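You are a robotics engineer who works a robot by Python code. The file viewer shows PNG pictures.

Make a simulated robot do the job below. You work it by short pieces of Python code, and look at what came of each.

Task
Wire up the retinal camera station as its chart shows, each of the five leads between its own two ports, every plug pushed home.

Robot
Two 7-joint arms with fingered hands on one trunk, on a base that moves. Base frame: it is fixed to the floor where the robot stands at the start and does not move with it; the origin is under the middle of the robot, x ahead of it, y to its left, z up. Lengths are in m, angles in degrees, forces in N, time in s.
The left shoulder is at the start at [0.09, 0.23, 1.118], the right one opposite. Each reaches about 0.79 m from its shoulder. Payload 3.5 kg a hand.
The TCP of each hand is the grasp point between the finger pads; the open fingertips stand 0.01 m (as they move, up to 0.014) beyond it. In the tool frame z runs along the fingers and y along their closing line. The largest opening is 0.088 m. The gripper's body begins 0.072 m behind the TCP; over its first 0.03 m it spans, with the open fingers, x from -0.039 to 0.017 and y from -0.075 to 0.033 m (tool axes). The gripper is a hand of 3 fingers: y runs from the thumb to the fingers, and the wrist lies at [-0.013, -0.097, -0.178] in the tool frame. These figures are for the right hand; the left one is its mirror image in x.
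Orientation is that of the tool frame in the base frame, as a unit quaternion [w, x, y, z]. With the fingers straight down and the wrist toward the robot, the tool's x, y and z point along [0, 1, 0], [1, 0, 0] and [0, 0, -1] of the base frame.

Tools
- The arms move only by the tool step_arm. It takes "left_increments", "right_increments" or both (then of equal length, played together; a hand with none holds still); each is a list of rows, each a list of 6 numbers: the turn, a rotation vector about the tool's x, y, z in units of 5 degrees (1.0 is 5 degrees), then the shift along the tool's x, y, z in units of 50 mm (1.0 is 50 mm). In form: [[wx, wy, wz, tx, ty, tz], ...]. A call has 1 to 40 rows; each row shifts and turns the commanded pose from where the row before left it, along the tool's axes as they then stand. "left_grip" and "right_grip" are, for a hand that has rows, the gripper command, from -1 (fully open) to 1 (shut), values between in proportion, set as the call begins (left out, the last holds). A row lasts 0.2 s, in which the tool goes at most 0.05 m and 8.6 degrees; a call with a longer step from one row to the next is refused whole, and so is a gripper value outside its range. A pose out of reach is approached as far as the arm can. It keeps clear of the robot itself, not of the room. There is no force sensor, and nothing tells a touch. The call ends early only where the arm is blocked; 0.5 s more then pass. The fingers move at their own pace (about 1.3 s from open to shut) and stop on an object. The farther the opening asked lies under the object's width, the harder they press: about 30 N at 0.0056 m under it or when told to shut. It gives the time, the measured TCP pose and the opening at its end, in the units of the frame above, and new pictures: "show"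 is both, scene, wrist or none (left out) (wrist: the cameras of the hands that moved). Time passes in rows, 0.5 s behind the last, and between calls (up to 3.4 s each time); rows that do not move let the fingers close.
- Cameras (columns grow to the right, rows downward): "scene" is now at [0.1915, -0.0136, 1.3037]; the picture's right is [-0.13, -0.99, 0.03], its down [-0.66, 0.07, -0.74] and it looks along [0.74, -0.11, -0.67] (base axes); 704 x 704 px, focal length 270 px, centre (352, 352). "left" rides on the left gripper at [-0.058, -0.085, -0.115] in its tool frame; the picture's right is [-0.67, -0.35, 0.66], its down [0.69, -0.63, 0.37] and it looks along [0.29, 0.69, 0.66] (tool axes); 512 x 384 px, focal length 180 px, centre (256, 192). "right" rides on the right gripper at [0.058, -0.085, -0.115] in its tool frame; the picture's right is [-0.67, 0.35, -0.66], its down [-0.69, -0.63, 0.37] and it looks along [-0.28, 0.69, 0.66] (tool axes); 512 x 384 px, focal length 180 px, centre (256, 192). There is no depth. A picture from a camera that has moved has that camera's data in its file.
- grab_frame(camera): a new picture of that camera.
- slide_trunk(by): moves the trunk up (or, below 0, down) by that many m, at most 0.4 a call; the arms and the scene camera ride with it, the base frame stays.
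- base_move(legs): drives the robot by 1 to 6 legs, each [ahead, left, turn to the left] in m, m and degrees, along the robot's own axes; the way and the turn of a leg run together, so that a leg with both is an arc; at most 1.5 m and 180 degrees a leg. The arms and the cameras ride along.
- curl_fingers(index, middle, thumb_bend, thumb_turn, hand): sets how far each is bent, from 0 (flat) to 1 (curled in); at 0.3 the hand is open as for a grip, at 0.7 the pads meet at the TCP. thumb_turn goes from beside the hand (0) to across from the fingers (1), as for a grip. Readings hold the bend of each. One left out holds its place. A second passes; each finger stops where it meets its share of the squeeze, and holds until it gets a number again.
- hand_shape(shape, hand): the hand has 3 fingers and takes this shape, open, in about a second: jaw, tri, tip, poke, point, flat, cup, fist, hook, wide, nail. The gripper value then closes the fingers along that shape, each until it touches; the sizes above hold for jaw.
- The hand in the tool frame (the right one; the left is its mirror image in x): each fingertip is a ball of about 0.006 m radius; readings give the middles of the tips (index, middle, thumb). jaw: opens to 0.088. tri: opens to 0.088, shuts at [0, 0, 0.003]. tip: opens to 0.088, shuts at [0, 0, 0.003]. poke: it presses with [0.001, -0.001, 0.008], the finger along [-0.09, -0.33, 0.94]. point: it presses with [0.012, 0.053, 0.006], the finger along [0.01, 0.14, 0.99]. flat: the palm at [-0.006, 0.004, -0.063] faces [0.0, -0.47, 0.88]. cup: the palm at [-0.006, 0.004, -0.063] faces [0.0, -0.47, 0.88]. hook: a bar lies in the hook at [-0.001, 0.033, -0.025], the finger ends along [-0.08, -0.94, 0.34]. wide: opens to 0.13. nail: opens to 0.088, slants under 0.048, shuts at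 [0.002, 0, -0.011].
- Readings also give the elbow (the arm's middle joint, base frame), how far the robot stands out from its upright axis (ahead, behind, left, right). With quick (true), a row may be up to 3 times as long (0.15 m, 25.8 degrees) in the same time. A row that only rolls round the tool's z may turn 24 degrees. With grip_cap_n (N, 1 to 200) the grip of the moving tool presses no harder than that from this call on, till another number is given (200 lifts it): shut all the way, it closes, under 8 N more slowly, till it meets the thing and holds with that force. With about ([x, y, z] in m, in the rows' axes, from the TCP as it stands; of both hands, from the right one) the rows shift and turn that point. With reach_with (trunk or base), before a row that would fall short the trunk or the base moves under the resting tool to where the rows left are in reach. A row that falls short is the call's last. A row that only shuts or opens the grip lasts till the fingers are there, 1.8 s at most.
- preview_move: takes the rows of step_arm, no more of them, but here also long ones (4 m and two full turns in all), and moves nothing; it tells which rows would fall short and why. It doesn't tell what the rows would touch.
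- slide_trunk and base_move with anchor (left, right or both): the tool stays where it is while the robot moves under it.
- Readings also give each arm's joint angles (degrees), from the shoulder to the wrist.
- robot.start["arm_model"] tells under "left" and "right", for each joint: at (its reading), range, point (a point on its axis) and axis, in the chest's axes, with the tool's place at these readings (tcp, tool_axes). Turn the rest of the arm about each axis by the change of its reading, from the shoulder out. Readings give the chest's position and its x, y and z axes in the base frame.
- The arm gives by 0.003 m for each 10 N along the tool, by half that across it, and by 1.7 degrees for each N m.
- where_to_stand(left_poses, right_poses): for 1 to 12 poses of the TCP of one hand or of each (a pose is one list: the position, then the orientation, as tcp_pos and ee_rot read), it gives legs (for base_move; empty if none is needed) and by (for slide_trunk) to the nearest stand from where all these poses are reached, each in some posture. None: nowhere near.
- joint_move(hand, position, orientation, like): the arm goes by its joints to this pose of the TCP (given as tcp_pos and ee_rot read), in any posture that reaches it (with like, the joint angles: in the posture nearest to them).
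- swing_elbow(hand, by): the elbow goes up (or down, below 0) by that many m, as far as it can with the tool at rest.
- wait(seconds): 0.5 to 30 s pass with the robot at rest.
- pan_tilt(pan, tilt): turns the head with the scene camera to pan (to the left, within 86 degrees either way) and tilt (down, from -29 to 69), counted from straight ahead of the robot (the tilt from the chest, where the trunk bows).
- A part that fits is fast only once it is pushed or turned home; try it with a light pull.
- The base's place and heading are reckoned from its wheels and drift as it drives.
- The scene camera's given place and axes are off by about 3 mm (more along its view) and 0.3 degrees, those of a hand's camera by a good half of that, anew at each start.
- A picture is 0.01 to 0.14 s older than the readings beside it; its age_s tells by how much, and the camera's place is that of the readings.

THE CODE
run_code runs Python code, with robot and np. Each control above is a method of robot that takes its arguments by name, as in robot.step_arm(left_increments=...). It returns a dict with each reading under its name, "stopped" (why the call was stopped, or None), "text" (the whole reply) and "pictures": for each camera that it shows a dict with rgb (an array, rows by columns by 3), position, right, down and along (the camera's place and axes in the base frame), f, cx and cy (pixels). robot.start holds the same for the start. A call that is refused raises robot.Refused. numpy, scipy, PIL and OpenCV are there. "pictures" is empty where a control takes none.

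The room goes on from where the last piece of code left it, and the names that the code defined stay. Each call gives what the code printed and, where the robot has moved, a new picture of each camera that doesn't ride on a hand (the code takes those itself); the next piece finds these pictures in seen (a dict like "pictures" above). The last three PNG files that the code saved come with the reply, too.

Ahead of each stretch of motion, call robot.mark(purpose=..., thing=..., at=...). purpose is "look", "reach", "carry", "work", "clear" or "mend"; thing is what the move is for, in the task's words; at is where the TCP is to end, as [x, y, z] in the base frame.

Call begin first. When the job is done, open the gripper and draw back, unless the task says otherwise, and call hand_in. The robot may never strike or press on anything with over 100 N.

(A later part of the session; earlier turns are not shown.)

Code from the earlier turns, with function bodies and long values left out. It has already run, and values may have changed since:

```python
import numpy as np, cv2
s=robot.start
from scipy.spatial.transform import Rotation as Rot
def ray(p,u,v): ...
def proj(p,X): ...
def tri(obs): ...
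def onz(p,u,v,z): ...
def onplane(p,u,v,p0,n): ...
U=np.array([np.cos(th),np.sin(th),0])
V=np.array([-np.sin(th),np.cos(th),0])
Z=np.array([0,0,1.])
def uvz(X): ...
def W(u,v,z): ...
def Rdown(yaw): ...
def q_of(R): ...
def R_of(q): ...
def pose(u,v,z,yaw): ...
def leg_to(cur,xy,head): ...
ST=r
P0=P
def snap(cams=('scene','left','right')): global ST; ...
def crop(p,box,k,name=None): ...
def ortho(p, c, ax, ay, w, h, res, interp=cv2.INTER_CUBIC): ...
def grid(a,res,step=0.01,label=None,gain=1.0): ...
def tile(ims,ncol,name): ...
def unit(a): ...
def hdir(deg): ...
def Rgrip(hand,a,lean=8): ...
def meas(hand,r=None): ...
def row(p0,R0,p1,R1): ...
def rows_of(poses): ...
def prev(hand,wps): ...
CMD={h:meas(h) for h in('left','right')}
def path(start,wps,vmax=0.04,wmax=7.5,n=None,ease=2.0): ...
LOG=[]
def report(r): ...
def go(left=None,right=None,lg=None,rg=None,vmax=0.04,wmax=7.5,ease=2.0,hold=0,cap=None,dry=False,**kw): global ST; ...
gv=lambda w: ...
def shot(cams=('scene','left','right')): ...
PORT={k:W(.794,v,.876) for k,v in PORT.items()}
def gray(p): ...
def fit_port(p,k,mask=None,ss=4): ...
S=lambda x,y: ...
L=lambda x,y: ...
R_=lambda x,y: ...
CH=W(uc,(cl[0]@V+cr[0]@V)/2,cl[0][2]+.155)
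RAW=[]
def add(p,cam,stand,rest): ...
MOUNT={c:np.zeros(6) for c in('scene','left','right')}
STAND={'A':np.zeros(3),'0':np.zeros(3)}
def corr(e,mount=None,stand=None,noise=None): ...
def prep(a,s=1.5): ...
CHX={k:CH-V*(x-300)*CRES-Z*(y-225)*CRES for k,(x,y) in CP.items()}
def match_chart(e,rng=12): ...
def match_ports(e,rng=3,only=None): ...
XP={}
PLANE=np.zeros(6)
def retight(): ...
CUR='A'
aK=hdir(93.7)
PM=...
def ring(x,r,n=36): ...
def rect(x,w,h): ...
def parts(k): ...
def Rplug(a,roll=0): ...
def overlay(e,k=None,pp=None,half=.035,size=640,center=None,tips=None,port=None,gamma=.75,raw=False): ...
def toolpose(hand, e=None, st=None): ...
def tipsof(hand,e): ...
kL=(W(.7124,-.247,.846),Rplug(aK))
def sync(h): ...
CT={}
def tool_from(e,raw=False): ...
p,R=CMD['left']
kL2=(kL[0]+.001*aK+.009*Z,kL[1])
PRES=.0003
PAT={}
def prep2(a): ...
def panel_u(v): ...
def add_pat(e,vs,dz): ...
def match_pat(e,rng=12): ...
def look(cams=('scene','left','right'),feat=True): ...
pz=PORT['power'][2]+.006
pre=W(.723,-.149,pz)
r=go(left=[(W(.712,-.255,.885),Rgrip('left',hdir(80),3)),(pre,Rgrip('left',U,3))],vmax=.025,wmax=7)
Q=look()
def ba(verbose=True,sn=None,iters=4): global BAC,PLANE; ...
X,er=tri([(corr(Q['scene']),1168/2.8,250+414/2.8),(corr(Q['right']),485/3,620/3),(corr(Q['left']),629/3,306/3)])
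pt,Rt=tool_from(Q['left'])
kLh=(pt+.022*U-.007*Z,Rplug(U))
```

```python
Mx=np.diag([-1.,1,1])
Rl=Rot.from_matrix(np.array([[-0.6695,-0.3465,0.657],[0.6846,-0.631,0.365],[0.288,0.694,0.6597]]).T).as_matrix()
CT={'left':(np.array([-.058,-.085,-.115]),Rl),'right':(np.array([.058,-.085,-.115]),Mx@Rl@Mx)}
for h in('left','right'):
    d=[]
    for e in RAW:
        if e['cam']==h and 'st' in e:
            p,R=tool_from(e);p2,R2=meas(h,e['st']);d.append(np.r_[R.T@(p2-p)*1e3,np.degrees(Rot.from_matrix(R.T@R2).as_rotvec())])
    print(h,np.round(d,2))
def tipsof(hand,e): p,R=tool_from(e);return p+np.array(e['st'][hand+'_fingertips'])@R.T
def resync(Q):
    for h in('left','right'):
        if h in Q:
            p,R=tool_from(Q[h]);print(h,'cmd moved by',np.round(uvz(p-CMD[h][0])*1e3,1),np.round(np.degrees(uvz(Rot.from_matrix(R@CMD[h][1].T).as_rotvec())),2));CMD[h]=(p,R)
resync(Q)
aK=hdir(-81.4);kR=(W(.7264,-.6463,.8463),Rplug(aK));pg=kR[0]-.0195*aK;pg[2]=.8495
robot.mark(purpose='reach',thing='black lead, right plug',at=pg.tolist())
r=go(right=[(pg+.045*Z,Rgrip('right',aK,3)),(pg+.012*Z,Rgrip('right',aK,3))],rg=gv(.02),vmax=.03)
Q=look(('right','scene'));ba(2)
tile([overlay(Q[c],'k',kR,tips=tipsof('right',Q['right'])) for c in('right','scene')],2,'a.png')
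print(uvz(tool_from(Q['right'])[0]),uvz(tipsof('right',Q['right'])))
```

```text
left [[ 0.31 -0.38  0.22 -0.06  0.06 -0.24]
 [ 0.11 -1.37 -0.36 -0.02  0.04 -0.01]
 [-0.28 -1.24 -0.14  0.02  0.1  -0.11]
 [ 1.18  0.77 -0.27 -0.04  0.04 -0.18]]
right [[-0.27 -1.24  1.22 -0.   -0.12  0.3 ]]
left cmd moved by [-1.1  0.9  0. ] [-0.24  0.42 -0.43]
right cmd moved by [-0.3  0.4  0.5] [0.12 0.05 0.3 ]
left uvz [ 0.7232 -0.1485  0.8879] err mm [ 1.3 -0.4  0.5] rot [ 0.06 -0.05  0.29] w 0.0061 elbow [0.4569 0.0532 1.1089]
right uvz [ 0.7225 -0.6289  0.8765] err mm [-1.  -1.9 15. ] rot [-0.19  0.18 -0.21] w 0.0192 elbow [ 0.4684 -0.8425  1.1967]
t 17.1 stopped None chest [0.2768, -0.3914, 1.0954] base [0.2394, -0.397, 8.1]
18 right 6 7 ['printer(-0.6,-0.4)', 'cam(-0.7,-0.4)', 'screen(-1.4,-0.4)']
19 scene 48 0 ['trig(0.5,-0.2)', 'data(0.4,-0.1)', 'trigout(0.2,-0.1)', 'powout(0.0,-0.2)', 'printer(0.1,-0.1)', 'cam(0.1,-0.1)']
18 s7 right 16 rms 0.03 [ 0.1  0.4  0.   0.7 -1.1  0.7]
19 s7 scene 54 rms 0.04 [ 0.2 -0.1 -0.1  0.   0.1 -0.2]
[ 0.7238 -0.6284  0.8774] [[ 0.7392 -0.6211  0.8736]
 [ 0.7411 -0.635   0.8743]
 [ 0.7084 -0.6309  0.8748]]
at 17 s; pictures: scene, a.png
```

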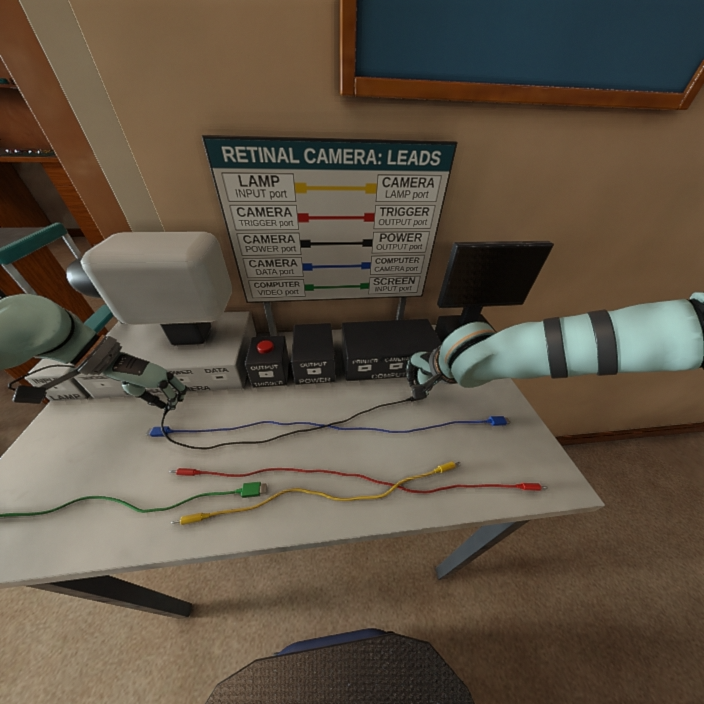

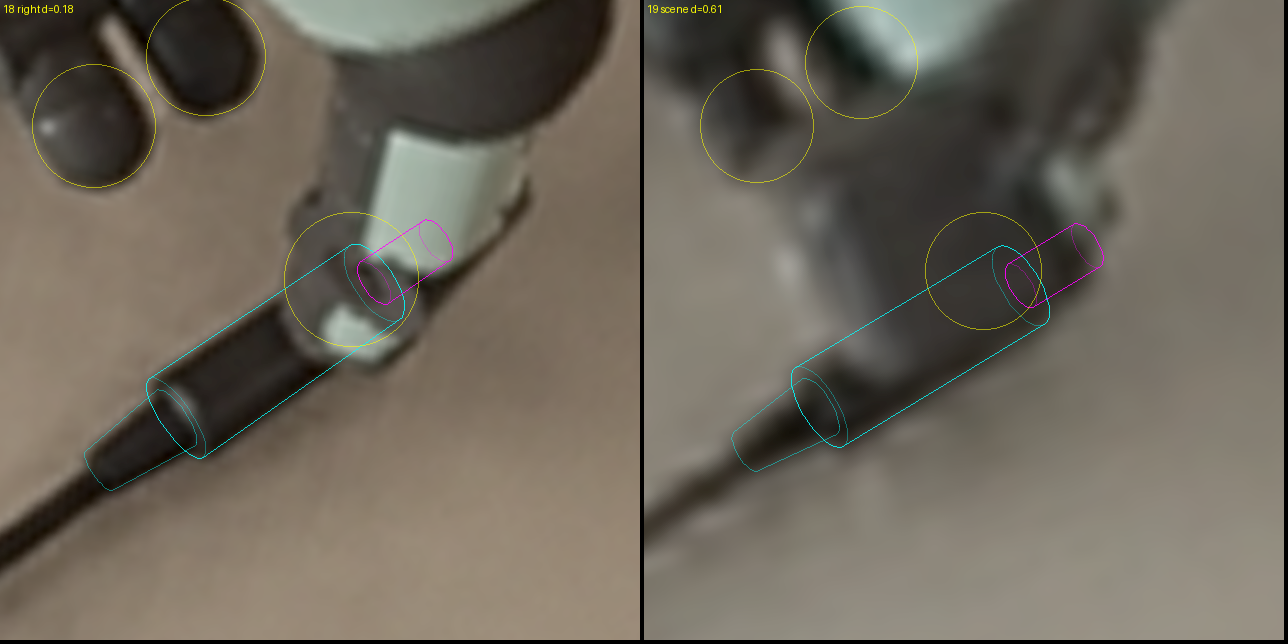

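```python
print(r['text'])
resync(Q)
go(right=[(pg,Rgrip('right',aK,3))],vmax=.01,dry=True)
```

```text
clock: 17.1
left_tcp_pos: [0.7366, -0.0503, 0.8879]
left_ee_rot: [0.0, 0.998, 0.066, 0.023]
left_grip_width: 0.0061
left_shape: jaw
left_bend: [0.69, 0.68, 0.67, 1.0]
left_fingertips: [[-0.0053, 0.0084, 0.0031], [0.0092, 0.0084, 0.0028], [0.0003, -0.0097, 0.0034]]
left_joint angles: [78.2, 75.8, -69.3, 86.3, 149.6, -76.9, -52.5]
left_elbow: [0.4457, 0.1139, 1.1089]
right_tcp_pos: [0.8002, -0.5264, 0.8765]
right_ee_rot: [0.021, 0.601, 0.799, -0.018]
right_grip_width: 0.0192
right_shape: jaw
right_bend: [0.61, 0.61, 0.62, 1.0]
right_fingertips: [[0.0051, 0.0163, 0.0035], [-0.0089, 0.0162, 0.0035], [-0.0001, -0.0156, 0.0027]]
right_joint angles: [-65.6, 146.6, 66.0, 110.4, 72.5, -52.3, 90.2]
right_elbow: [0.5771, -0.7721, 1.1967]
right hand out of reach, approached as far as the arm can: row 6 (row 6: joint 1, 2 at its end (1 is at the shoulder); short by 0.007 m and 0.0 degrees)
right joints allow a turn about the tool's z of: [0.0, -20.0]
trunk travel left (down, up): [-0.175, 0.28]
robot x, y, heading: [0.2394, -0.397, 8.1]
stands out: [0.602, 0.262, 0.543, 0.496]
chest position: [0.2768, -0.3914, 1.0954]
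chest axes: [[0.9679, 0.1409, -0.2081], [-0.1442, 0.9896, -0.0005], [0.2059, 0.0305, 0.9781]]
head pan, tilt: [-7.6, 30.0]
right cmd moved by [ 0.3 -1.4 15.9] [-0.04  0.22 -0.06]
5 right hand would fall short: row 2, 3, 5 (row 2: joint 1, 2 at its end (1 is at the shoulder); short by 0.006 m and 0.0 degrees; another posture of the arm reaches the last pose; with reach_with the robot looks for a place from which the rows are in reach)
right fingertips at the last pose, as now bent (base frame): [[0.813, -0.517, 0.846], [0.817, -0.53, 0.847], [0.784, -0.531, 0.846]]
at 17 s; pictures: scene
```

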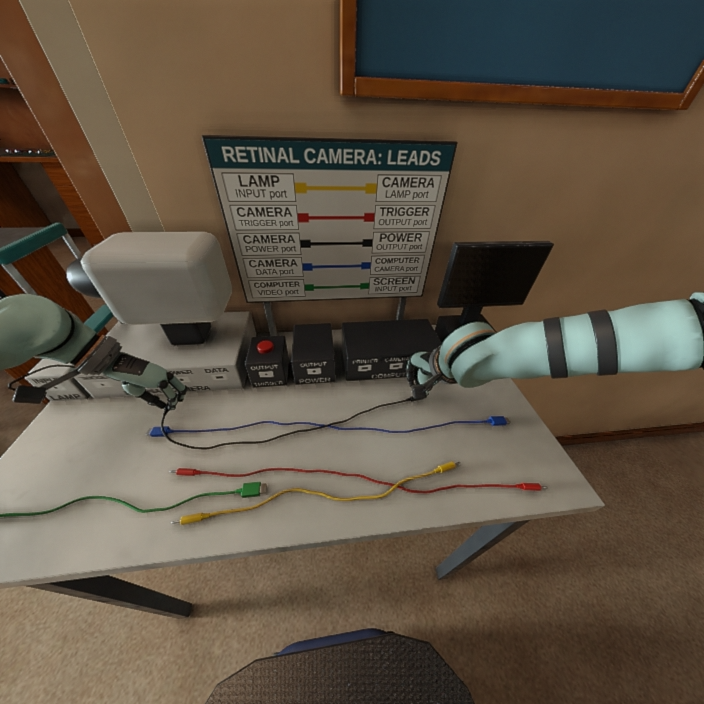

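```python
AM=s['arm_model']
def chest(st=None):
    st=st or ST;return np.array(st['chest position']),Rot.from_matrix(np.array(st['chest axes']).T).as_matrix()
def fk(h,q,ch=None):
    m=AM[h];R=np.eye(3);t=np.zeros(3);pts=[];axs=[]
    for i in range(7):
        a=unit(m['axis'][i]);p=np.array(m['point'][i]);pts.append(R@p+t);axs.append(R@a)
        Ri=Rot.from_rotvec(a*np.radians(q[i]-m['at'][i])).as_matrix();t=R@(p-Ri@p)+t;R=R@Ri
    pc,Rc=ch or chest()
    return Rc@(R@np.array(m['tcp'])+t)+pc,Rc@R@Rot.from_matrix(np.array(m['tool_axes']).T).as_matrix(),np.array(pts)@Rc.T+pc,np.array(axs)@Rc.T
for h in('left','right'):
    p,R,pts,_=fk(h,ST[h+'_joint angles']);print(h,p-meas(h)[0],np.degrees(Rot.from_matrix(R@meas(h)[1].T).magnitude()),pts[3],ST[h+'_elbow'])
def ik(h,p,R,q0,ez=None,ch=None,n=60):
    q=np.array(q0,float)
    for it in range(n):
        pf,Rf,pts,ax=fk(h,q,ch);e=np.r_[p-pf,.3*Rot.from_matrix(R@Rf.T).as_rotvec()]
        J=np.r_[np.cross(ax,pf-pts).T,.3*ax.T]
        if ez is not None:
            je=np.cross(ax,pts[3]-pts)[:,2];je[3:]=0;J=np.r_[J,.2*je[None]];e=np.r_[e,.2*(ez-pts[3][2])]
        dq=np.degrees(J.T@np.linalg.solve(J@J.T+1e-5*np.eye(len(e)),e));dq*=min(1,15/(abs(dq).max()+1e-9));q+=dq
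        if abs(dq).max()<.01:break
    return q,np.linalg.norm(e[:6])
rg_=np.array(AM['right']['range'])
seq=[('hover',W(.70,-.64,.96),hdir(-81)),('kR',pg,aK),('mid',W(.71,-.52,.885),hdir(-45)),('pre',W(.72,-.417,.888),U),('in',W(.768,-.417,.888),U),('mid',W(.70,-.6,.93),hdir(-45)),('bR',W(.655,-.777,.85),-V),('mid',W(.70,-.68,.89),hdir(-45)),('cam',W(.768,-.597,.886),U)]
for q0 in([101,63,85,120,-87,96,-114],[101,63,85,120,87,-96,66],[101,63,-85,120,87,-96,114]):
    print('start',q0);q=q0
    for nm,p,a in seq:
        for ez in(1.10,):
            q,e=ik('right',p,Rgrip('right',a,3),q,ez);print(' ',nm,q.round(0),round(e,4),'margin',np.minimum(q-rg_[:,0],rg_[:,1]-q).min().round(0),uvz(fk('right',q)[2][3]).round(2))
```

```text
left [-0.0038  0.0004  0.0024] 0.2181966813807493 [0.4476 0.1156 1.1071] [0.4457, 0.1139, 1.1089]
right [-0.0026  0.0003  0.0035] 0.23233000737688833 [ 0.5767 -0.7712  1.1974] [0.5771, -0.7721, 1.1967]
start [101, 63, 85, 120, -87, 96, -114]
  hover [  82.   22.   75.  130. -121.  188. -190.] 0.6273 margin -24.0 [ 0.57 -0.72  1.02]
  kR [  80.   72.  -77.  118. -153.   72. -131.] 0.0027 margin 11.0 [ 0.49 -0.88  1.1 ]
  mid [  85.   63.  -73.  114. -131.   60. -163.] 0.0 margin 9.0 [ 0.52 -0.85  1.1 ]
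  pre [  93.   44.  -78.   88.  -88.   58. -231.] 0.0 margin -59.0 [ 0.57 -0.75  1.1 ]
  in [  95.   39.  -79.   72.  -81.   62. -244.] 0.0 margin -72.0 [ 0.58 -0.72  1.1 ]
  mid [  73.   76.  -55.  118. -120.   66. -181.] 0.0 margin -9.0 [ 0.46 -0.9   1.1 ]
  bR [  30.   93.  -32.  126. -147.   64. -139.] 0.0 margin 17.0 [ 0.34 -0.96  1.1 ]
  mid [  61.   85.  -52.  114. -109.   55. -194.] 0.0 margin -22.0 [ 0.41 -0.93  1.1 ]
  cam [  86.   61.  -74.   79.  -76.   71. -265.] 0.0 margin -93.0 [ 0.53 -0.84  1.1 ]
start [101, 63, 85, 120, 87, -96, 66]
  hover [ 72.  76. -47. 124.  90. -94.  85.] 0.0 margin 20.0 [ 0.46 -0.9   1.1 ]
  kR [ 80.  72. -77. 118.  67. -72.  89.] 0.0 margin 26.0 [ 0.49 -0.88  1.1 ]
  mid [ 85.  63. -73. 114.  82. -60.  49.] 0.0 margin 30.0 [ 0.52 -0.85  1.1 ]
  pre [ 93.  44. -78.  88. 123. -58. -20.] 0.0 margin 41.0 [ 0.57 -0.75  1.1 ]
  in [ 95.  39. -79.  72. 133. -62. -30.] 0.0 margin 31.0 [ 0.58 -0.72  1.1 ]
  mid [ 73.  76. -55. 118.  96. -66.  35.] 0.0 margin 26.0 [ 0.46 -0.9   1.1 ]
  bR [ 30.  93. -32. 126.  67. -64.  76.] 0.0 margin 18.0 [ 0.34 -0.96  1.1 ]
  mid [ 61.  85. -52. 114. 100. -55.  15.] 0.0 margin 30.0 [ 0.41 -0.93  1.1 ]
  cam [ 86.  61. -74.  79. 143. -71. -45.] 0.0 margin 21.0 [ 0.53 -0.84  1.1 ]
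start [101, 63, -85, 120, 87, -96, 114]
  hover [ 72.  76. -47. 124.  90. -94.  85.] 0.0 margin 20.0 [ 0.46 -0.9   1.1 ]
  kR [ 80.  72. -77. 118.  67. -72.  89.] 0.0 margin 26.0 [ 0.49 -0.88  1.1 ]
  mid [ 85.  63. -73. 114.  82. -60.  49.] 0.0 margin 30.0 [ 0.52 -0.85  1.1 ]
  pre [ 93.  44. -78.  88. 123. -58. -20.] 0.0 margin 41.0 [ 0.57 -0.75  1.1 ]
  in [ 95.  39. -79.  72. 133. -62. -30.] 0.0 margin 31.0 [ 0.58 -0.72  1.1 ]
  mid [ 73.  76. -55. 118.  96. -66.  35.] 0.0 margin 26.0 [ 0.46 -0.9   1.1 ]
  bR [ 30.  93. -32. 126.  67. -64.  76.] 0.0 margin 18.0 [ 0.34 -0.96  1.1 ]
  mid [ 61.  85. -52. 114. 100. -55.  15.] 0.0 margin 30.0 [ 0.41 -0.93  1.1 ]
  cam [ 86.  61. -74.  79. 143. -71. -45.] 0.0 margin 21.0 [ 0.53 -0.84  1.1 ]
at 17 s; pictures: none, as the robot has not moved
```

```python
def simj(h,qa,qb,n=11):
    for t in np.linspace(0,1,n):
        q=np.array(qa)*(1-t)+np.array(qb)*t;p,R,pts,_=fk(h,q);print('  tcp',uvz(p).round(3),'wrist',uvz(pts[5]).round(2),'elbow',uvz(pts[3]).round(2),'z',uvz(R[:,2]).round(2))
for up,ez in((W(.70,-.64,.96),1.27),(W(.66,-.70,.98),1.27)):
    qa,e=ik('right',up,Rgrip('right',aK,3),ST['right_joint angles'],ez);print('a',qa.round(0),e)
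    for ez2 in(1.12,1.2):
        qb,e=ik('right',W(.70,-.64,.96),Rgrip('right',aK,3),[72,76,-47,124,90,-94,85],ez2);print('b',qb.round(0),e);simj('right',qa,qb,7)
```

```text
a [-37. 144.  46. 117.  89. -47.  81.] 1.7466781123648865e-07
b [ 77.  78. -54. 125.  90. -90.  85.] 1.1114949546955239e-05
  tcp [ 0.7  -0.64  0.96] wrist [ 0.6  -0.66  1.14] elbow [ 0.42 -0.84  1.27] z [ 0.01 -0.05 -1.  ]
  tcp [ 0.706 -0.744  1.012] wrist [ 0.59 -0.73  1.18] elbow [ 0.36 -0.88  1.27] z [ 0.1  -0.12 -0.99]
  tcp [ 0.691 -0.811  1.026] wrist [ 0.57 -0.78  1.19] elbow [ 0.32 -0.92  1.25] z [ 0.13 -0.1  -0.99]
  tcp [ 0.683 -0.827  1.007] wrist [ 0.57 -0.81  1.17] elbow [ 0.31 -0.94  1.2 ] z [ 0.12 -0.03 -0.99]
  tcp [ 0.689 -0.793  0.979] wrist [ 0.58 -0.79  1.15] elbow [ 0.34 -0.95  1.15] z [ 0.07  0.05 -1.  ]
  tcp [ 0.699 -0.722  0.961] wrist [ 0.6  -0.74  1.14] elbow [ 0.39 -0.94  1.12] z [ 0.02  0.05 -1.  ]
  tcp [ 0.7  -0.64  0.96] wrist [ 0.6  -0.66  1.14] elbow [ 0.46 -0.9   1.12] z [ 0.01 -0.05 -1.  ]
b [109.  83. -93. 125.  86. -70.  86.] 7.056003836610614e-08
  tcp [ 0.7  -0.64  0.96] wrist [ 0.6  -0.66  1.14] elbow [ 0.42 -0.84  1.27] z [ 0.01 -0.05 -1.  ]
  tcp [ 0.707 -0.755  1.016] wrist [ 0.59 -0.74  1.18] elbow [ 0.36 -0.88  1.28] z [ 0.12 -0.11 -0.99]
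  tcp [ 0.692 -0.822  1.028] wrist [ 0.57 -0.8   1.19] elbow [ 0.31 -0.91  1.25] z [ 0.16 -0.06 -0.98]
  tcp [ 0.689 -0.826  1.002] wrist [ 0.57 -0.82  1.16] elbow [ 0.31 -0.94  1.21] z [ 0.16  0.06 -0.99]
  tcp [ 0.698 -0.774  0.972] wrist [ 0.58 -0.79  1.14] elbow [ 0.34 -0.95  1.17] z [ 0.1   0.15 -0.98]
  tcp [ 0.704 -0.697  0.958] wrist [ 0.6  -0.73  1.13] elbow [ 0.4  -0.93  1.16] z [ 0.02  0.13 -0.99]
  tcp [ 0.7  -0.64  0.96] wrist [ 0.6  -0.66  1.14] elbow [ 0.45 -0.89  1.2 ] z [ 0.01 -0.05 -1.  ]
a [-16. 131.  28. 125.  94. -47.  70.] 2.540751312019092e-06
b [ 77.  78. -54. 125.  90. -90.  85.] 1.1114949546955239e-05
  tcp [ 0.66 -0.7   0.98] wrist [ 0.56 -0.72  1.16] elbow [ 0.36 -0.88  1.27] z [ 0.01 -0.05 -1.  ]
  tcp [ 0.664 -0.756  0.998] wrist [ 0.56 -0.76  1.17] elbow [ 0.33 -0.91  1.25] z [ 0.06 -0.04 -1.  ]
  tcp [ 0.664 -0.783  0.995] wrist [ 0.55 -0.79  1.17] elbow [ 0.31 -0.94  1.21] z [ 0.07  0.   -1.  ]
  tcp [ 0.67  -0.779  0.98 ] wrist [ 0.56 -0.79  1.15] elbow [ 0.32 -0.95  1.17] z [ 0.06  0.06 -1.  ]
  tcp [ 0.681 -0.747  0.965] wrist [ 0.58 -0.77  1.14] elbow [ 0.36 -0.95  1.13] z [ 0.03  0.08 -1.  ]
  tcp [ 0.693 -0.696  0.957] wrist [ 0.6  -0.72  1.13] elbow [ 0.41 -0.93  1.12] z [ 0.    0.05 -1.  ]
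  tcp [ 0.7  -0.64  0.96] wrist [ 0.6  -0.66  1.14] elbow [ 0.46 -0.9   1.12] z [ 0.01 -0.05 -1.  ]
b [109.  83. -93. 125.  86. -70.  86.] 7.056003836610614e-08
  tcp [ 0.66 -0.7   0.98] wrist [ 0.56 -0.72  1.16] elbow [ 0.36 -0.88  1.27] z [ 0.01 -0.05 -1.  ]
  tcp [ 0.665 -0.761  0.999] wrist [ 0.56 -0.77  1.17] elbow [ 0.32 -0.91  1.25] z [ 0.07 -0.02 -1.  ]
  tcp [ 0.668 -0.784  0.993] wrist [ 0.55 -0.79  1.16] elbow [ 0.31 -0.94  1.21] z [ 0.09  0.06 -0.99]
  tcp [ 0.677 -0.768  0.975] wrist [ 0.57 -0.79  1.14] elbow [ 0.33 -0.95  1.18] z [ 0.08  0.15 -0.99]
  tcp [ 0.688 -0.724  0.96 ] wrist [ 0.58 -0.76  1.13] elbow [ 0.36 -0.94  1.16] z [ 0.04  0.17 -0.98]
  tcp [ 0.696 -0.674  0.954] wrist [ 0.6  -0.71  1.13] elbow [ 0.41 -0.92  1.17] z [-0.    0.11 -0.99]
  tcp [ 0.7  -0.64  0.96] wrist [ 0.6  -0.66  1.14] elbow [ 0.45 -0.89  1.2 ] z [ 0.01 -0.05 -1.  ]
at 17 s; pictures: none, as the robot has not moved
```

```python
def report(r):
    for h in('left','right'):
        p,R=toolpose(h,st=r);pc,Rc=CMD[h]
        print(h,'uvz',uvz(p),'err',np.round(uvz(p-pc)*1000,1),'rot',np.round(np.degrees(uvz(Rot.from_matrix(R@Rc.T).as_rotvec())),1),'w',r[h+'_grip_width'],'q',np.round(r[h+'_joint angles']).astype(int))
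    known=('clock','left_','right_','trunk travel','robot x','stands out','chest ','head pan','left joints allow','right joints allow')
    for l in r['text'].split('\n'):
        if not l.startswith(known):print('!!',l)
    print('t',r['clock'],'stopped',r['stopped'])
robot.mark(purpose='mend',thing='right arm posture, for the black lead',at=W(.715,-.63,.93).tolist())
r=go(right=[(W(.69,-.65,.96),Rgrip('right',aK,3))],vmax=.03)
tp=W(.715,-.63,.93);tR=Rgrip('right',aK,3)
qb,e=ik('right',tp,tR,[72,76,-47,124,90,-94,85],1.12);print(qb,e)
r=robot.joint_move(hand='right',position=tp.tolist(),orientation=[float(x) for x in q_of(tR)],like=qb.tolist());ST=r;LOG.append(r);CMD['right']=(tp,tR);report(r)
Q=look(('right','scene'));ba(2);resync(Q)
tile([overlay(Q[c],'k',kR,tips=tipsof('right',Q['right'])) for c in('right','scene')],2,'a.png')
go(right=[(pg+.03*Z,tR),(pg,tR)],vmax=.02,dry=True)
```

```text
left uvz [ 0.7232 -0.1488  0.8878] err [ 1.3 -0.7  0.4] rot [ 0.1 -0.   0.3] w 0.0052 q [ 78  76 -69  86 150 -77 -52]
right uvz [ 0.6861 -0.6514  0.9608] err [-3.9 -1.4  0.8] rot [-0.1 -0.1 -0.1] w 0.0194 q [-47 136  60 120  88 -57  82]
t 18.7 stopped None
[ 80.9815  75.7187 -64.0465 121.4609  83.054  -83.3415  85.9376] 9.165742988463526e-08
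left uvz [ 0.7231 -0.1487  0.888 ] err [ 1.2 -0.6  0.6] rot [ 0.1 -0.   0.3] w 0.0052 q [ 79  76 -69  87 150 -77 -52]
right uvz [ 0.7162 -0.6311  0.9299] err [ 1.2 -1.1 -0.1] rot [-0.  -0.1 -0.2] w 0.0194 q [ 81  76 -63 123  84 -85  87]
t 22.1 stopped None
20 right 10 10 ['powout(0.1,-1.0)', 'printer(0.1,-0.9)', 'cam(-0.0,-0.9)', 'screen(-0.4,-0.7)']
21 scene 48 0 ['trig(-0.1,0.0)', 'data(0.0,-0.1)', 'trigout(-0.1,0.0)', 'powout(-0.1,-0.0)', 'printer(-0.2,-0.0)', 'cam(-0.1,-0.0)']
20 s9 right 24 rms 0.03 [ 0.5 -0.1  0.8  0.7  2.   0.3]
21 s9 scene 54 rms 0.03 [ 0.1  0.1 -0.   0.   0.   0. ]
right cmd moved by [1.3 0.2 0.7] [ 0.23 -0.05 -0.04]
7 every row is in reach
right fingertips at the last pose, as now bent (base frame): [[0.814, -0.516, 0.845], [0.818, -0.529, 0.846], [0.784, -0.53, 0.846]]
at 22 s; pictures: scene, a.png
```

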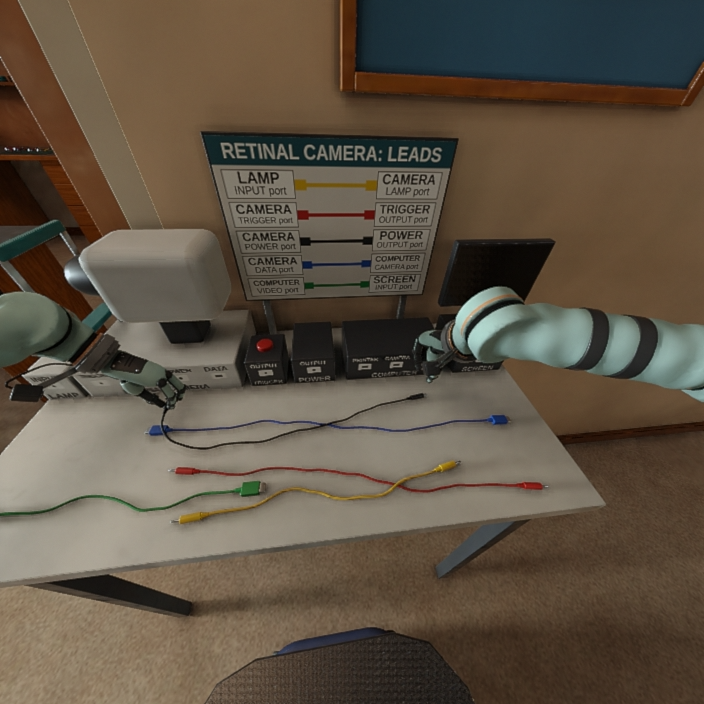

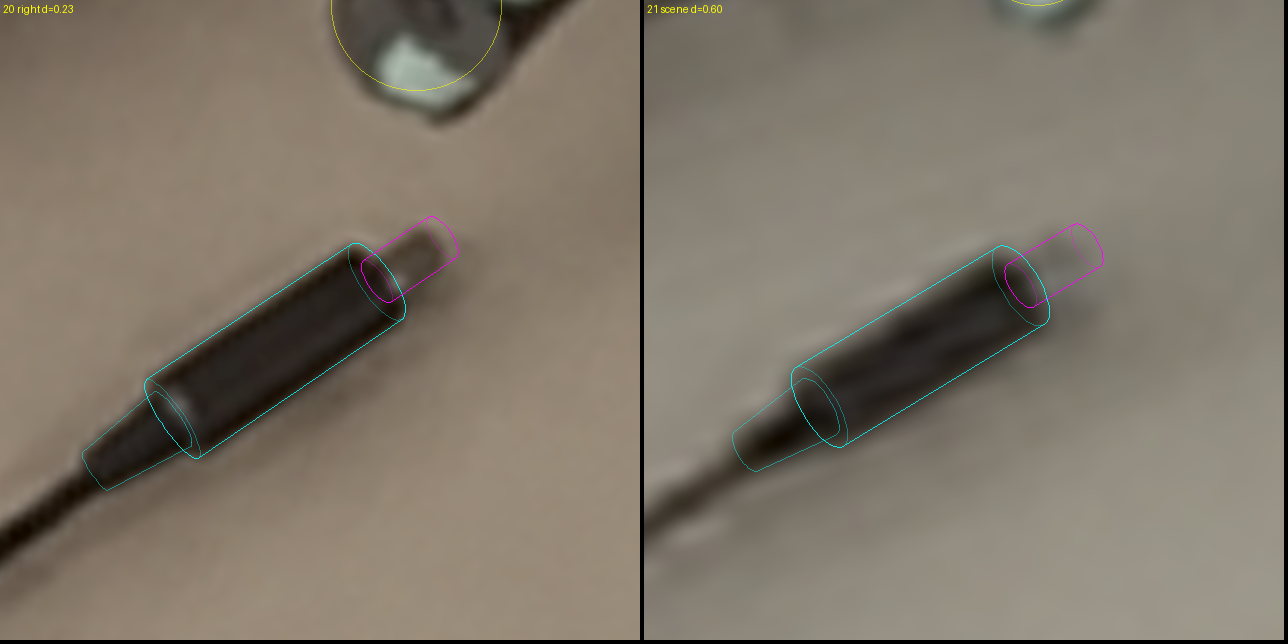

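```python
PM['k'].update(L=.027,pl=.009)
pg=kR[0]-.0185*aK;pg[2]=.8488
robot.mark(purpose='reach',thing='black lead, right plug',at=pg.tolist())
r=go(right=[(pg+.03*Z,tR),(pg,tR)],vmax=.018)
Q=look(('right','scene'));ba(2)
tile([overlay(Q[c],'k',kR,tips=tipsof('right',Q['right'])) for c in('right','scene')],2,'a.png')
print(uvz(tool_from(Q['right'])[0]),uvz(pg),uvz(tipsof('right',Q['right'])))
```

```text
left uvz [ 0.7226 -0.1486  0.8881] err [ 0.7 -0.4  0.7] rot [ 0.1 -0.2  0.2] w 0.0052 q [ 78  76 -69  86 150 -77 -52]
right uvz [ 0.7234 -0.6282  0.85  ] err [-0.3 -0.2  1.2] rot [-0.4 -0.1 -0.2] w 0.0198 q [ 72  70 -66 119  69 -79  88]
t 23.8 stopped None
22 right 5 5 ['printer(-0.2,-0.9)']
23 scene 47 0 ['trig(0.1,0.1)', 'data(0.1,-0.0)', 'trigout(-0.1,0.1)', 'powout(-0.2,0.1)', 'printer(-0.1,0.1)', 'cam(-0.0,0.1)']
22 s10 right 11 rms 0.01 [ 0.1  0.3  0.6  0.8  0.  -0.8]
23 s10 scene 53 rms 0.03 [-0.   0.  -0.  -0.  -0.1 -0.1]
[ 0.7234 -0.6286  0.85  ] [ 0.7236 -0.628   0.8488] [[ 0.7388 -0.6213  0.8463]
 [ 0.7408 -0.6351  0.8471]
 [ 0.7076 -0.6328  0.8482]]
at 24 s; pictures: scene, a.png
```

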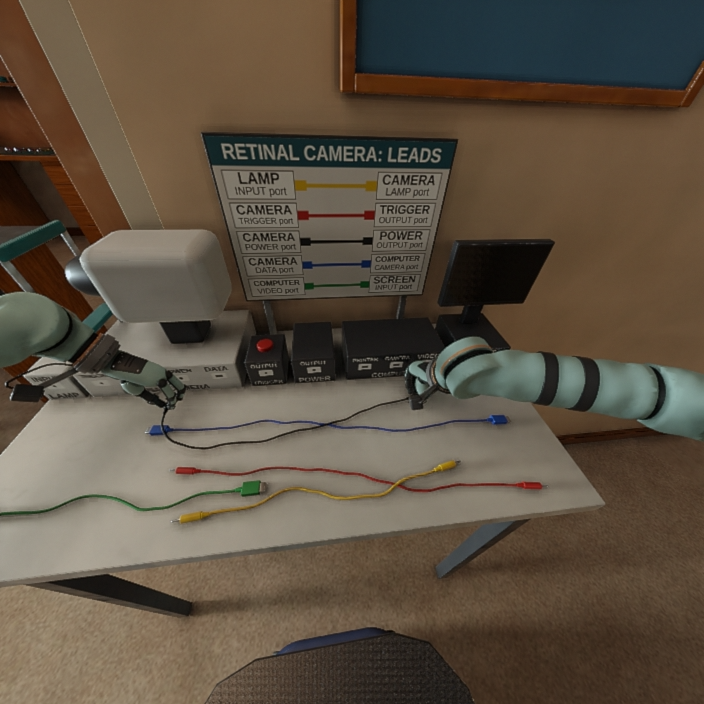

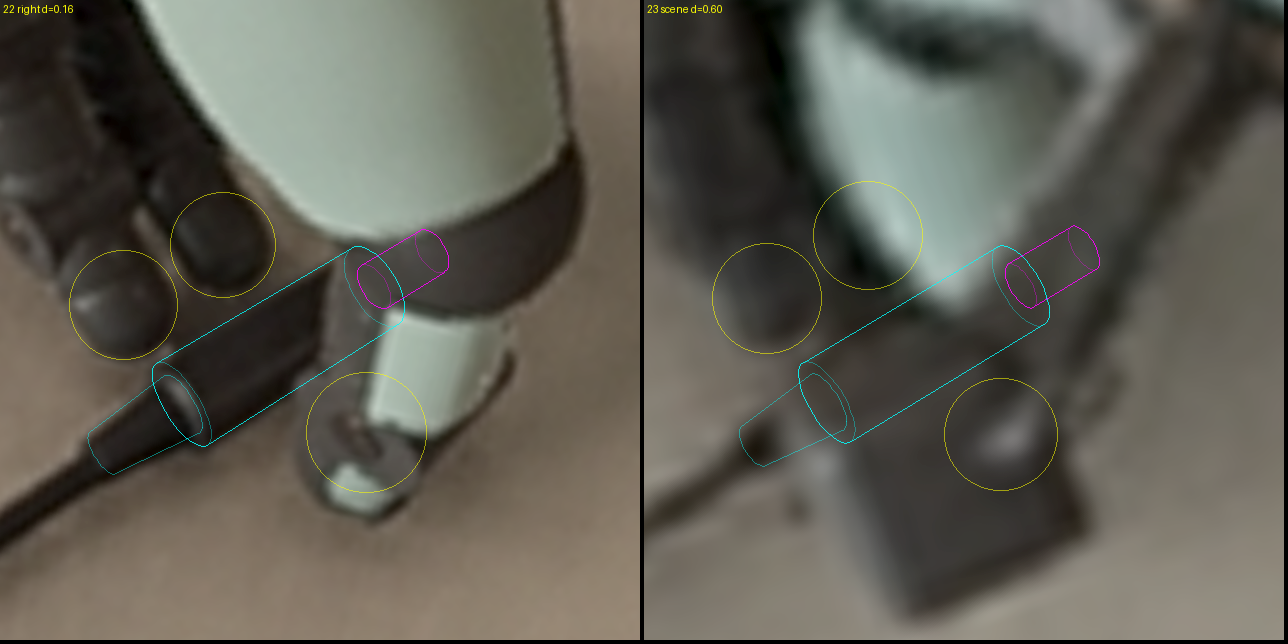

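```python
r=go(right=[CMD['right']],rg=1.0,cap=25,ease=0);print(r['right_fingertips'])
Qg=look(('right',))
robot.mark(purpose='carry',thing='black lead, right plug',at=(PORT['powout']-.02*U).tolist())
pre=W(.725,-.4174,.886)
wp=[(pg+.02*Z,tR),(W(.715,-.56,.886),Rgrip('right',hdir(-55),3)),(pre,Rgrip('right',U,3))]
r=go(right=wp,vmax=.025,wmax=7);print(r['right_fingertips'])
Q=look();ba(3)
crop(Q['left']['raw'],(0,0,512,384),3,'l.png');crop(Q['right']['raw'],(0,0,512,384),3,'r.png');crop(Q['scene']['raw'],(0,250,704,560),2.8,'a.png')
```

```text
left uvz [ 0.7206 -0.149   0.8892] err [-1.3 -0.9  1.8] rot [ 0.1 -0.   0.3] w 0.0052 q [ 78  76 -69  86 150 -77 -52]
right uvz [ 0.7221 -0.6279  0.8509] err [-1.6  0.1  2.1] rot [-0.4  0.  -0.1] w 0.0073 q [ 72  70 -66 119  70 -79  87]
t 24.5 stopped None
[[0.0042, 0.0103, 0.0036], [-0.0092, 0.0088, 0.0026], [-0.0007, -0.0134, 0.002]]
24 right 5 5 ['printer(-2.2,1.4)', 'cam(-1.7,1.4)']
left uvz [ 0.7234 -0.1487  0.8872] err [ 1.5 -0.5 -0.2] rot [ 0.1 -0.   0.3] w 0.0059 q [ 78  76 -69  86 150 -77 -52]
right uvz [ 0.724  -0.4172  0.8843] err [-1.   0.2 -1.7] rot [-0.1  0.1  0.1] w 0.0 q [ 83  40 -61  87 115 -72 -12]
t 28.7 stopped None
[[0.0049, 0.0004, 0.0024], [-0.0098, -0.0004, 0.0018], [-0.0015, 0.0051, -0.0009]]
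25 scene 48 0 ['trig(-0.0,0.0)', 'data(-0.1,0.1)', 'trigout(-0.1,0.1)', 'cam(-0.0,0.1)', 'video(0.0,0.0)']
26 left 8 4 ['lamp(-0.3,-0.4)', 'power(-0.4,-0.5)']
27 right 0 4 ['power(2.5,-1.2)', 'powout(-0.7,-1.3)']
25 s12 scene 53 rms 0.03 [-0.  0. -0.  0. -0.  0.]
26 s12 left 14 rms 0.02 [ 0.5 -0.   0.2 -0.5  0.2  0. ]
27 s12 right 6 rms 0.04 [ 0.7  0.9  0.1 -0.4 -0.3  0. ]
at 29 s; pictures: scene, l.png, r.png, a.png
```

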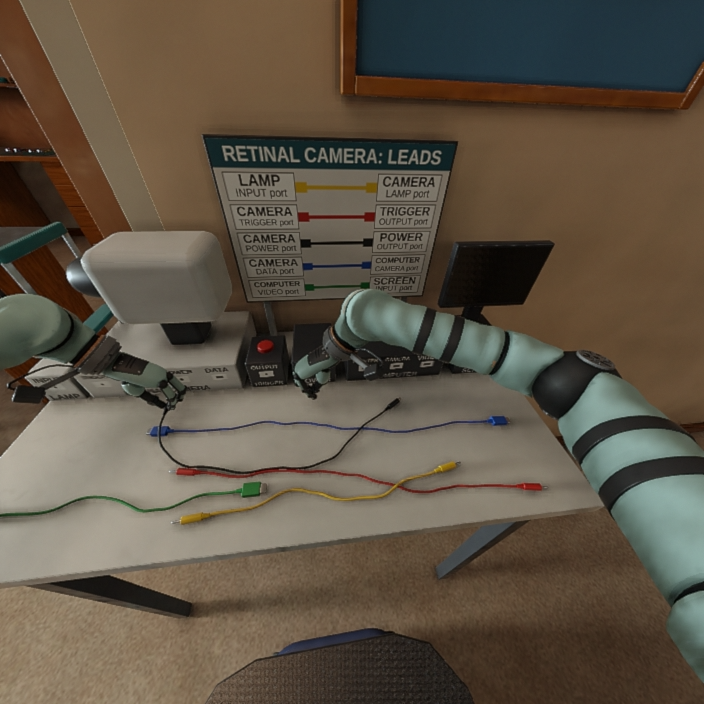

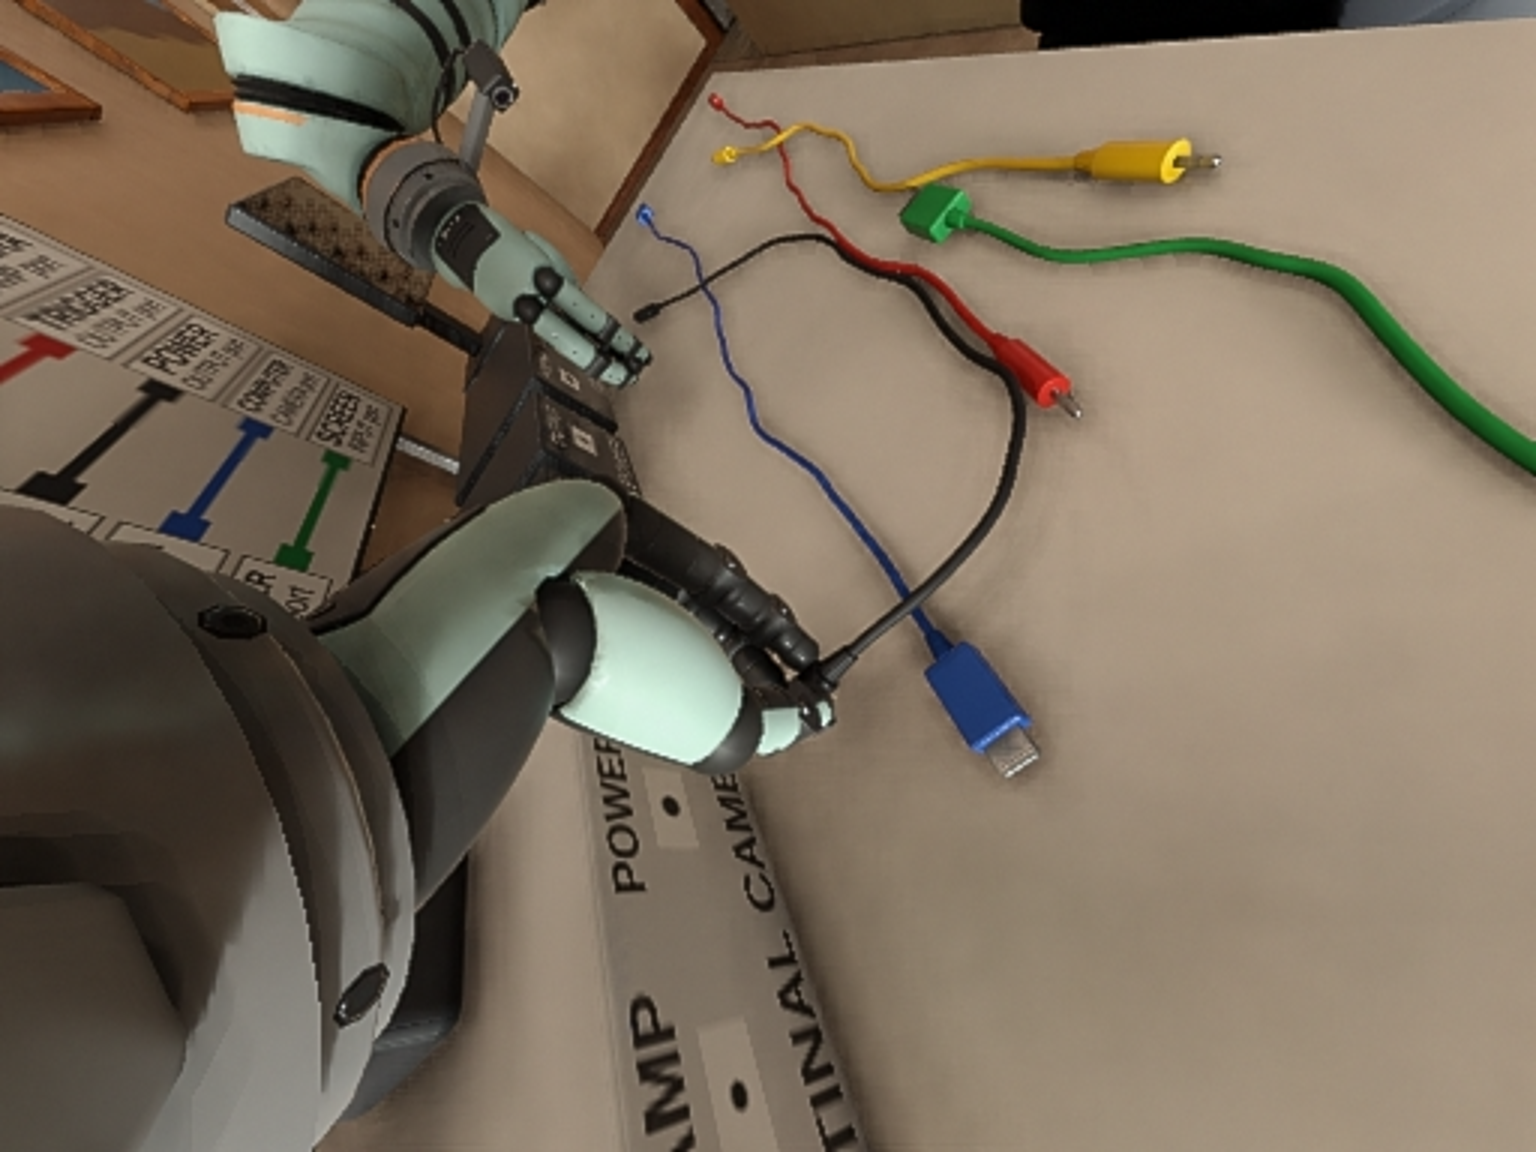

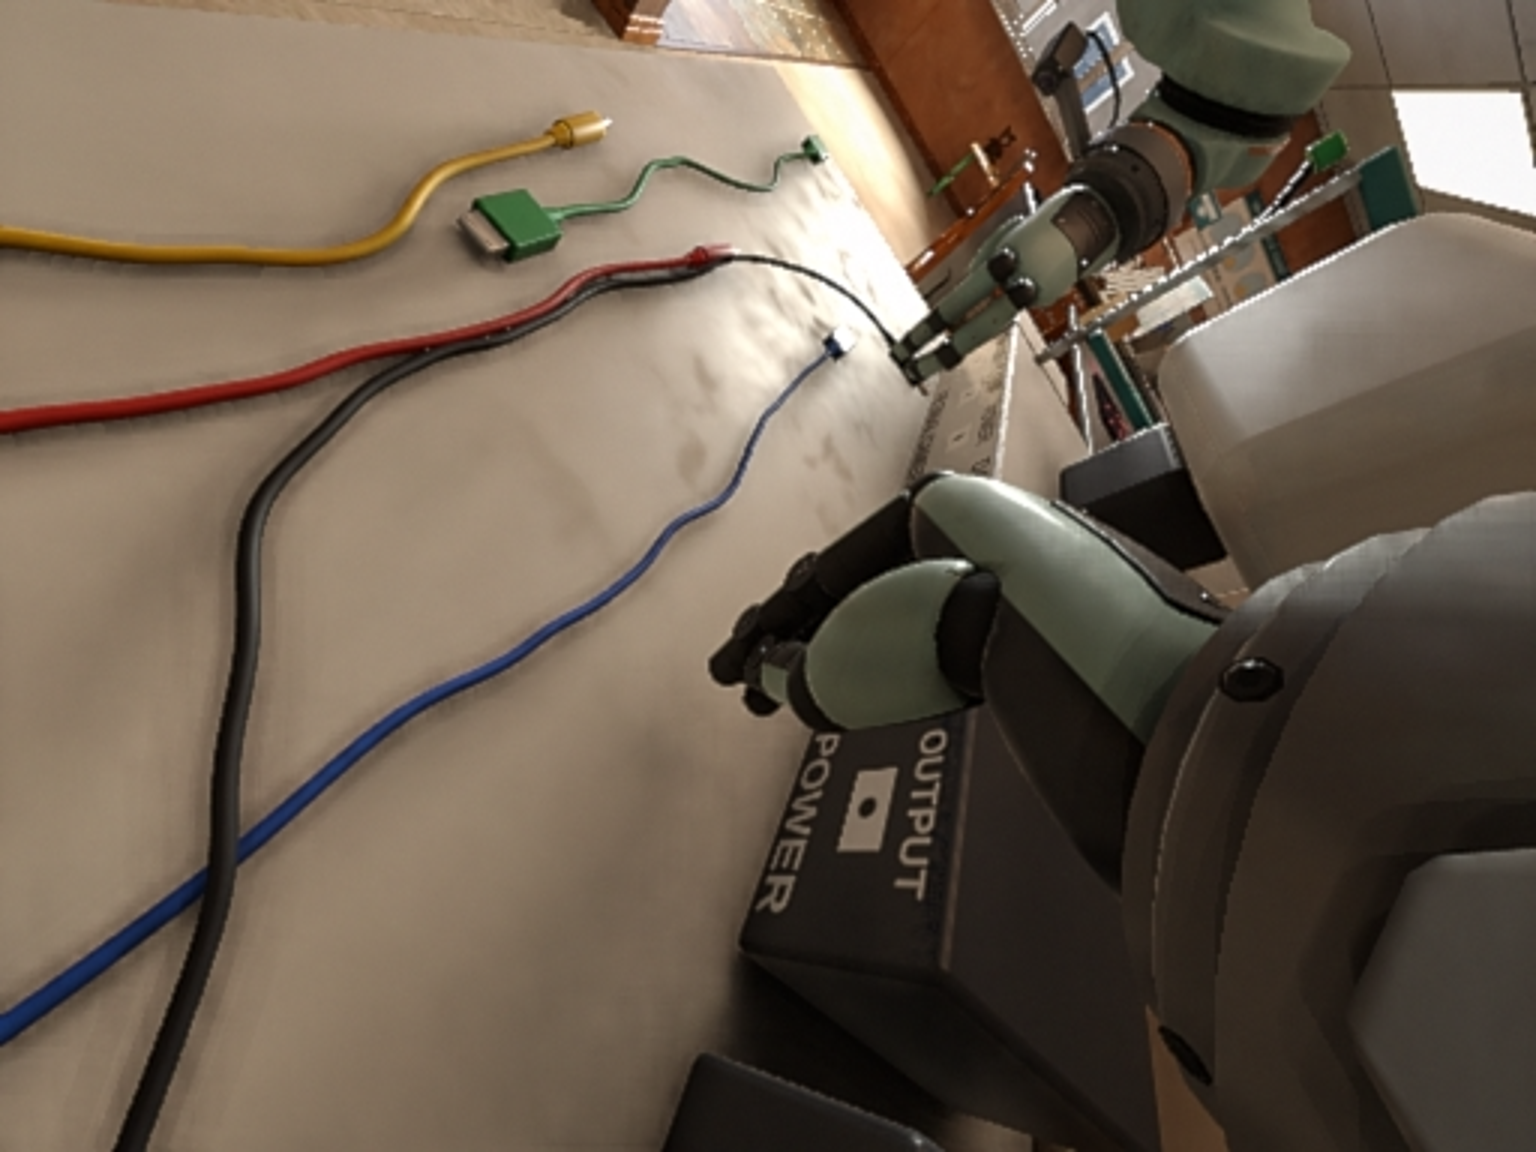

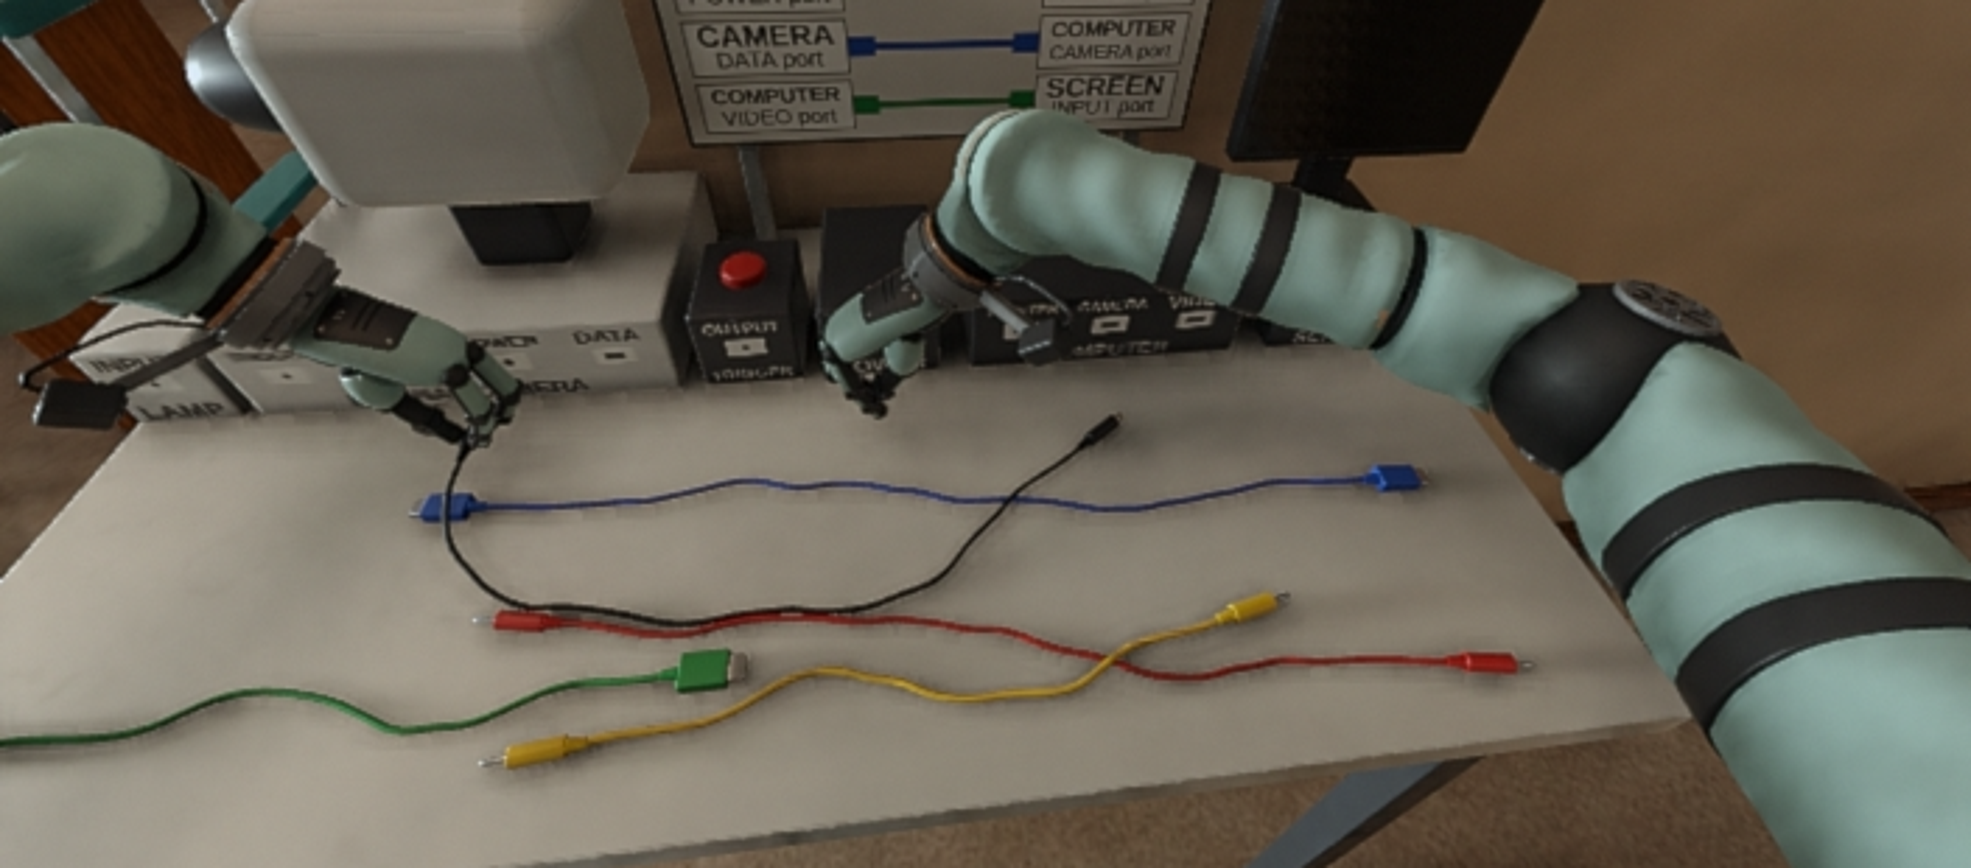

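```python
QK3=Q;resync(Q);ba(0)
pt,Rt=tool_from(Q['left']);print(uvz(pt))
kLh=(pt+.022*U-.007*Z,Rplug(U))
tile([overlay(Q['right'],'k',kLh,tips=tipsof('left',Q['left']),port='power',half=.05),overlay(Q['left'],'k',kLh,tips=tipsof('left',Q['left']),port='power',half=.05),overlay(Qg['right'],'k',kR,tips=tipsof('right',Qg['right'])),
 overlay(Q['right'],'k',kLh,raw=True,half=.05),overlay(Q['left'],'k',kLh,raw=True,half=.05),overlay(Qg['right'],'k',kR,raw=True)],3,'a.png')
```

```text
left cmd moved by [ 0.4  0.4 -0.1] [0.05 0.   0.12]
right cmd moved by [-1.2  0.3 -1.4] [-0.27  0.24  0.2 ]
[ 0.7223 -0.1477  0.8872]
at 29 s; pictures: a.png
```

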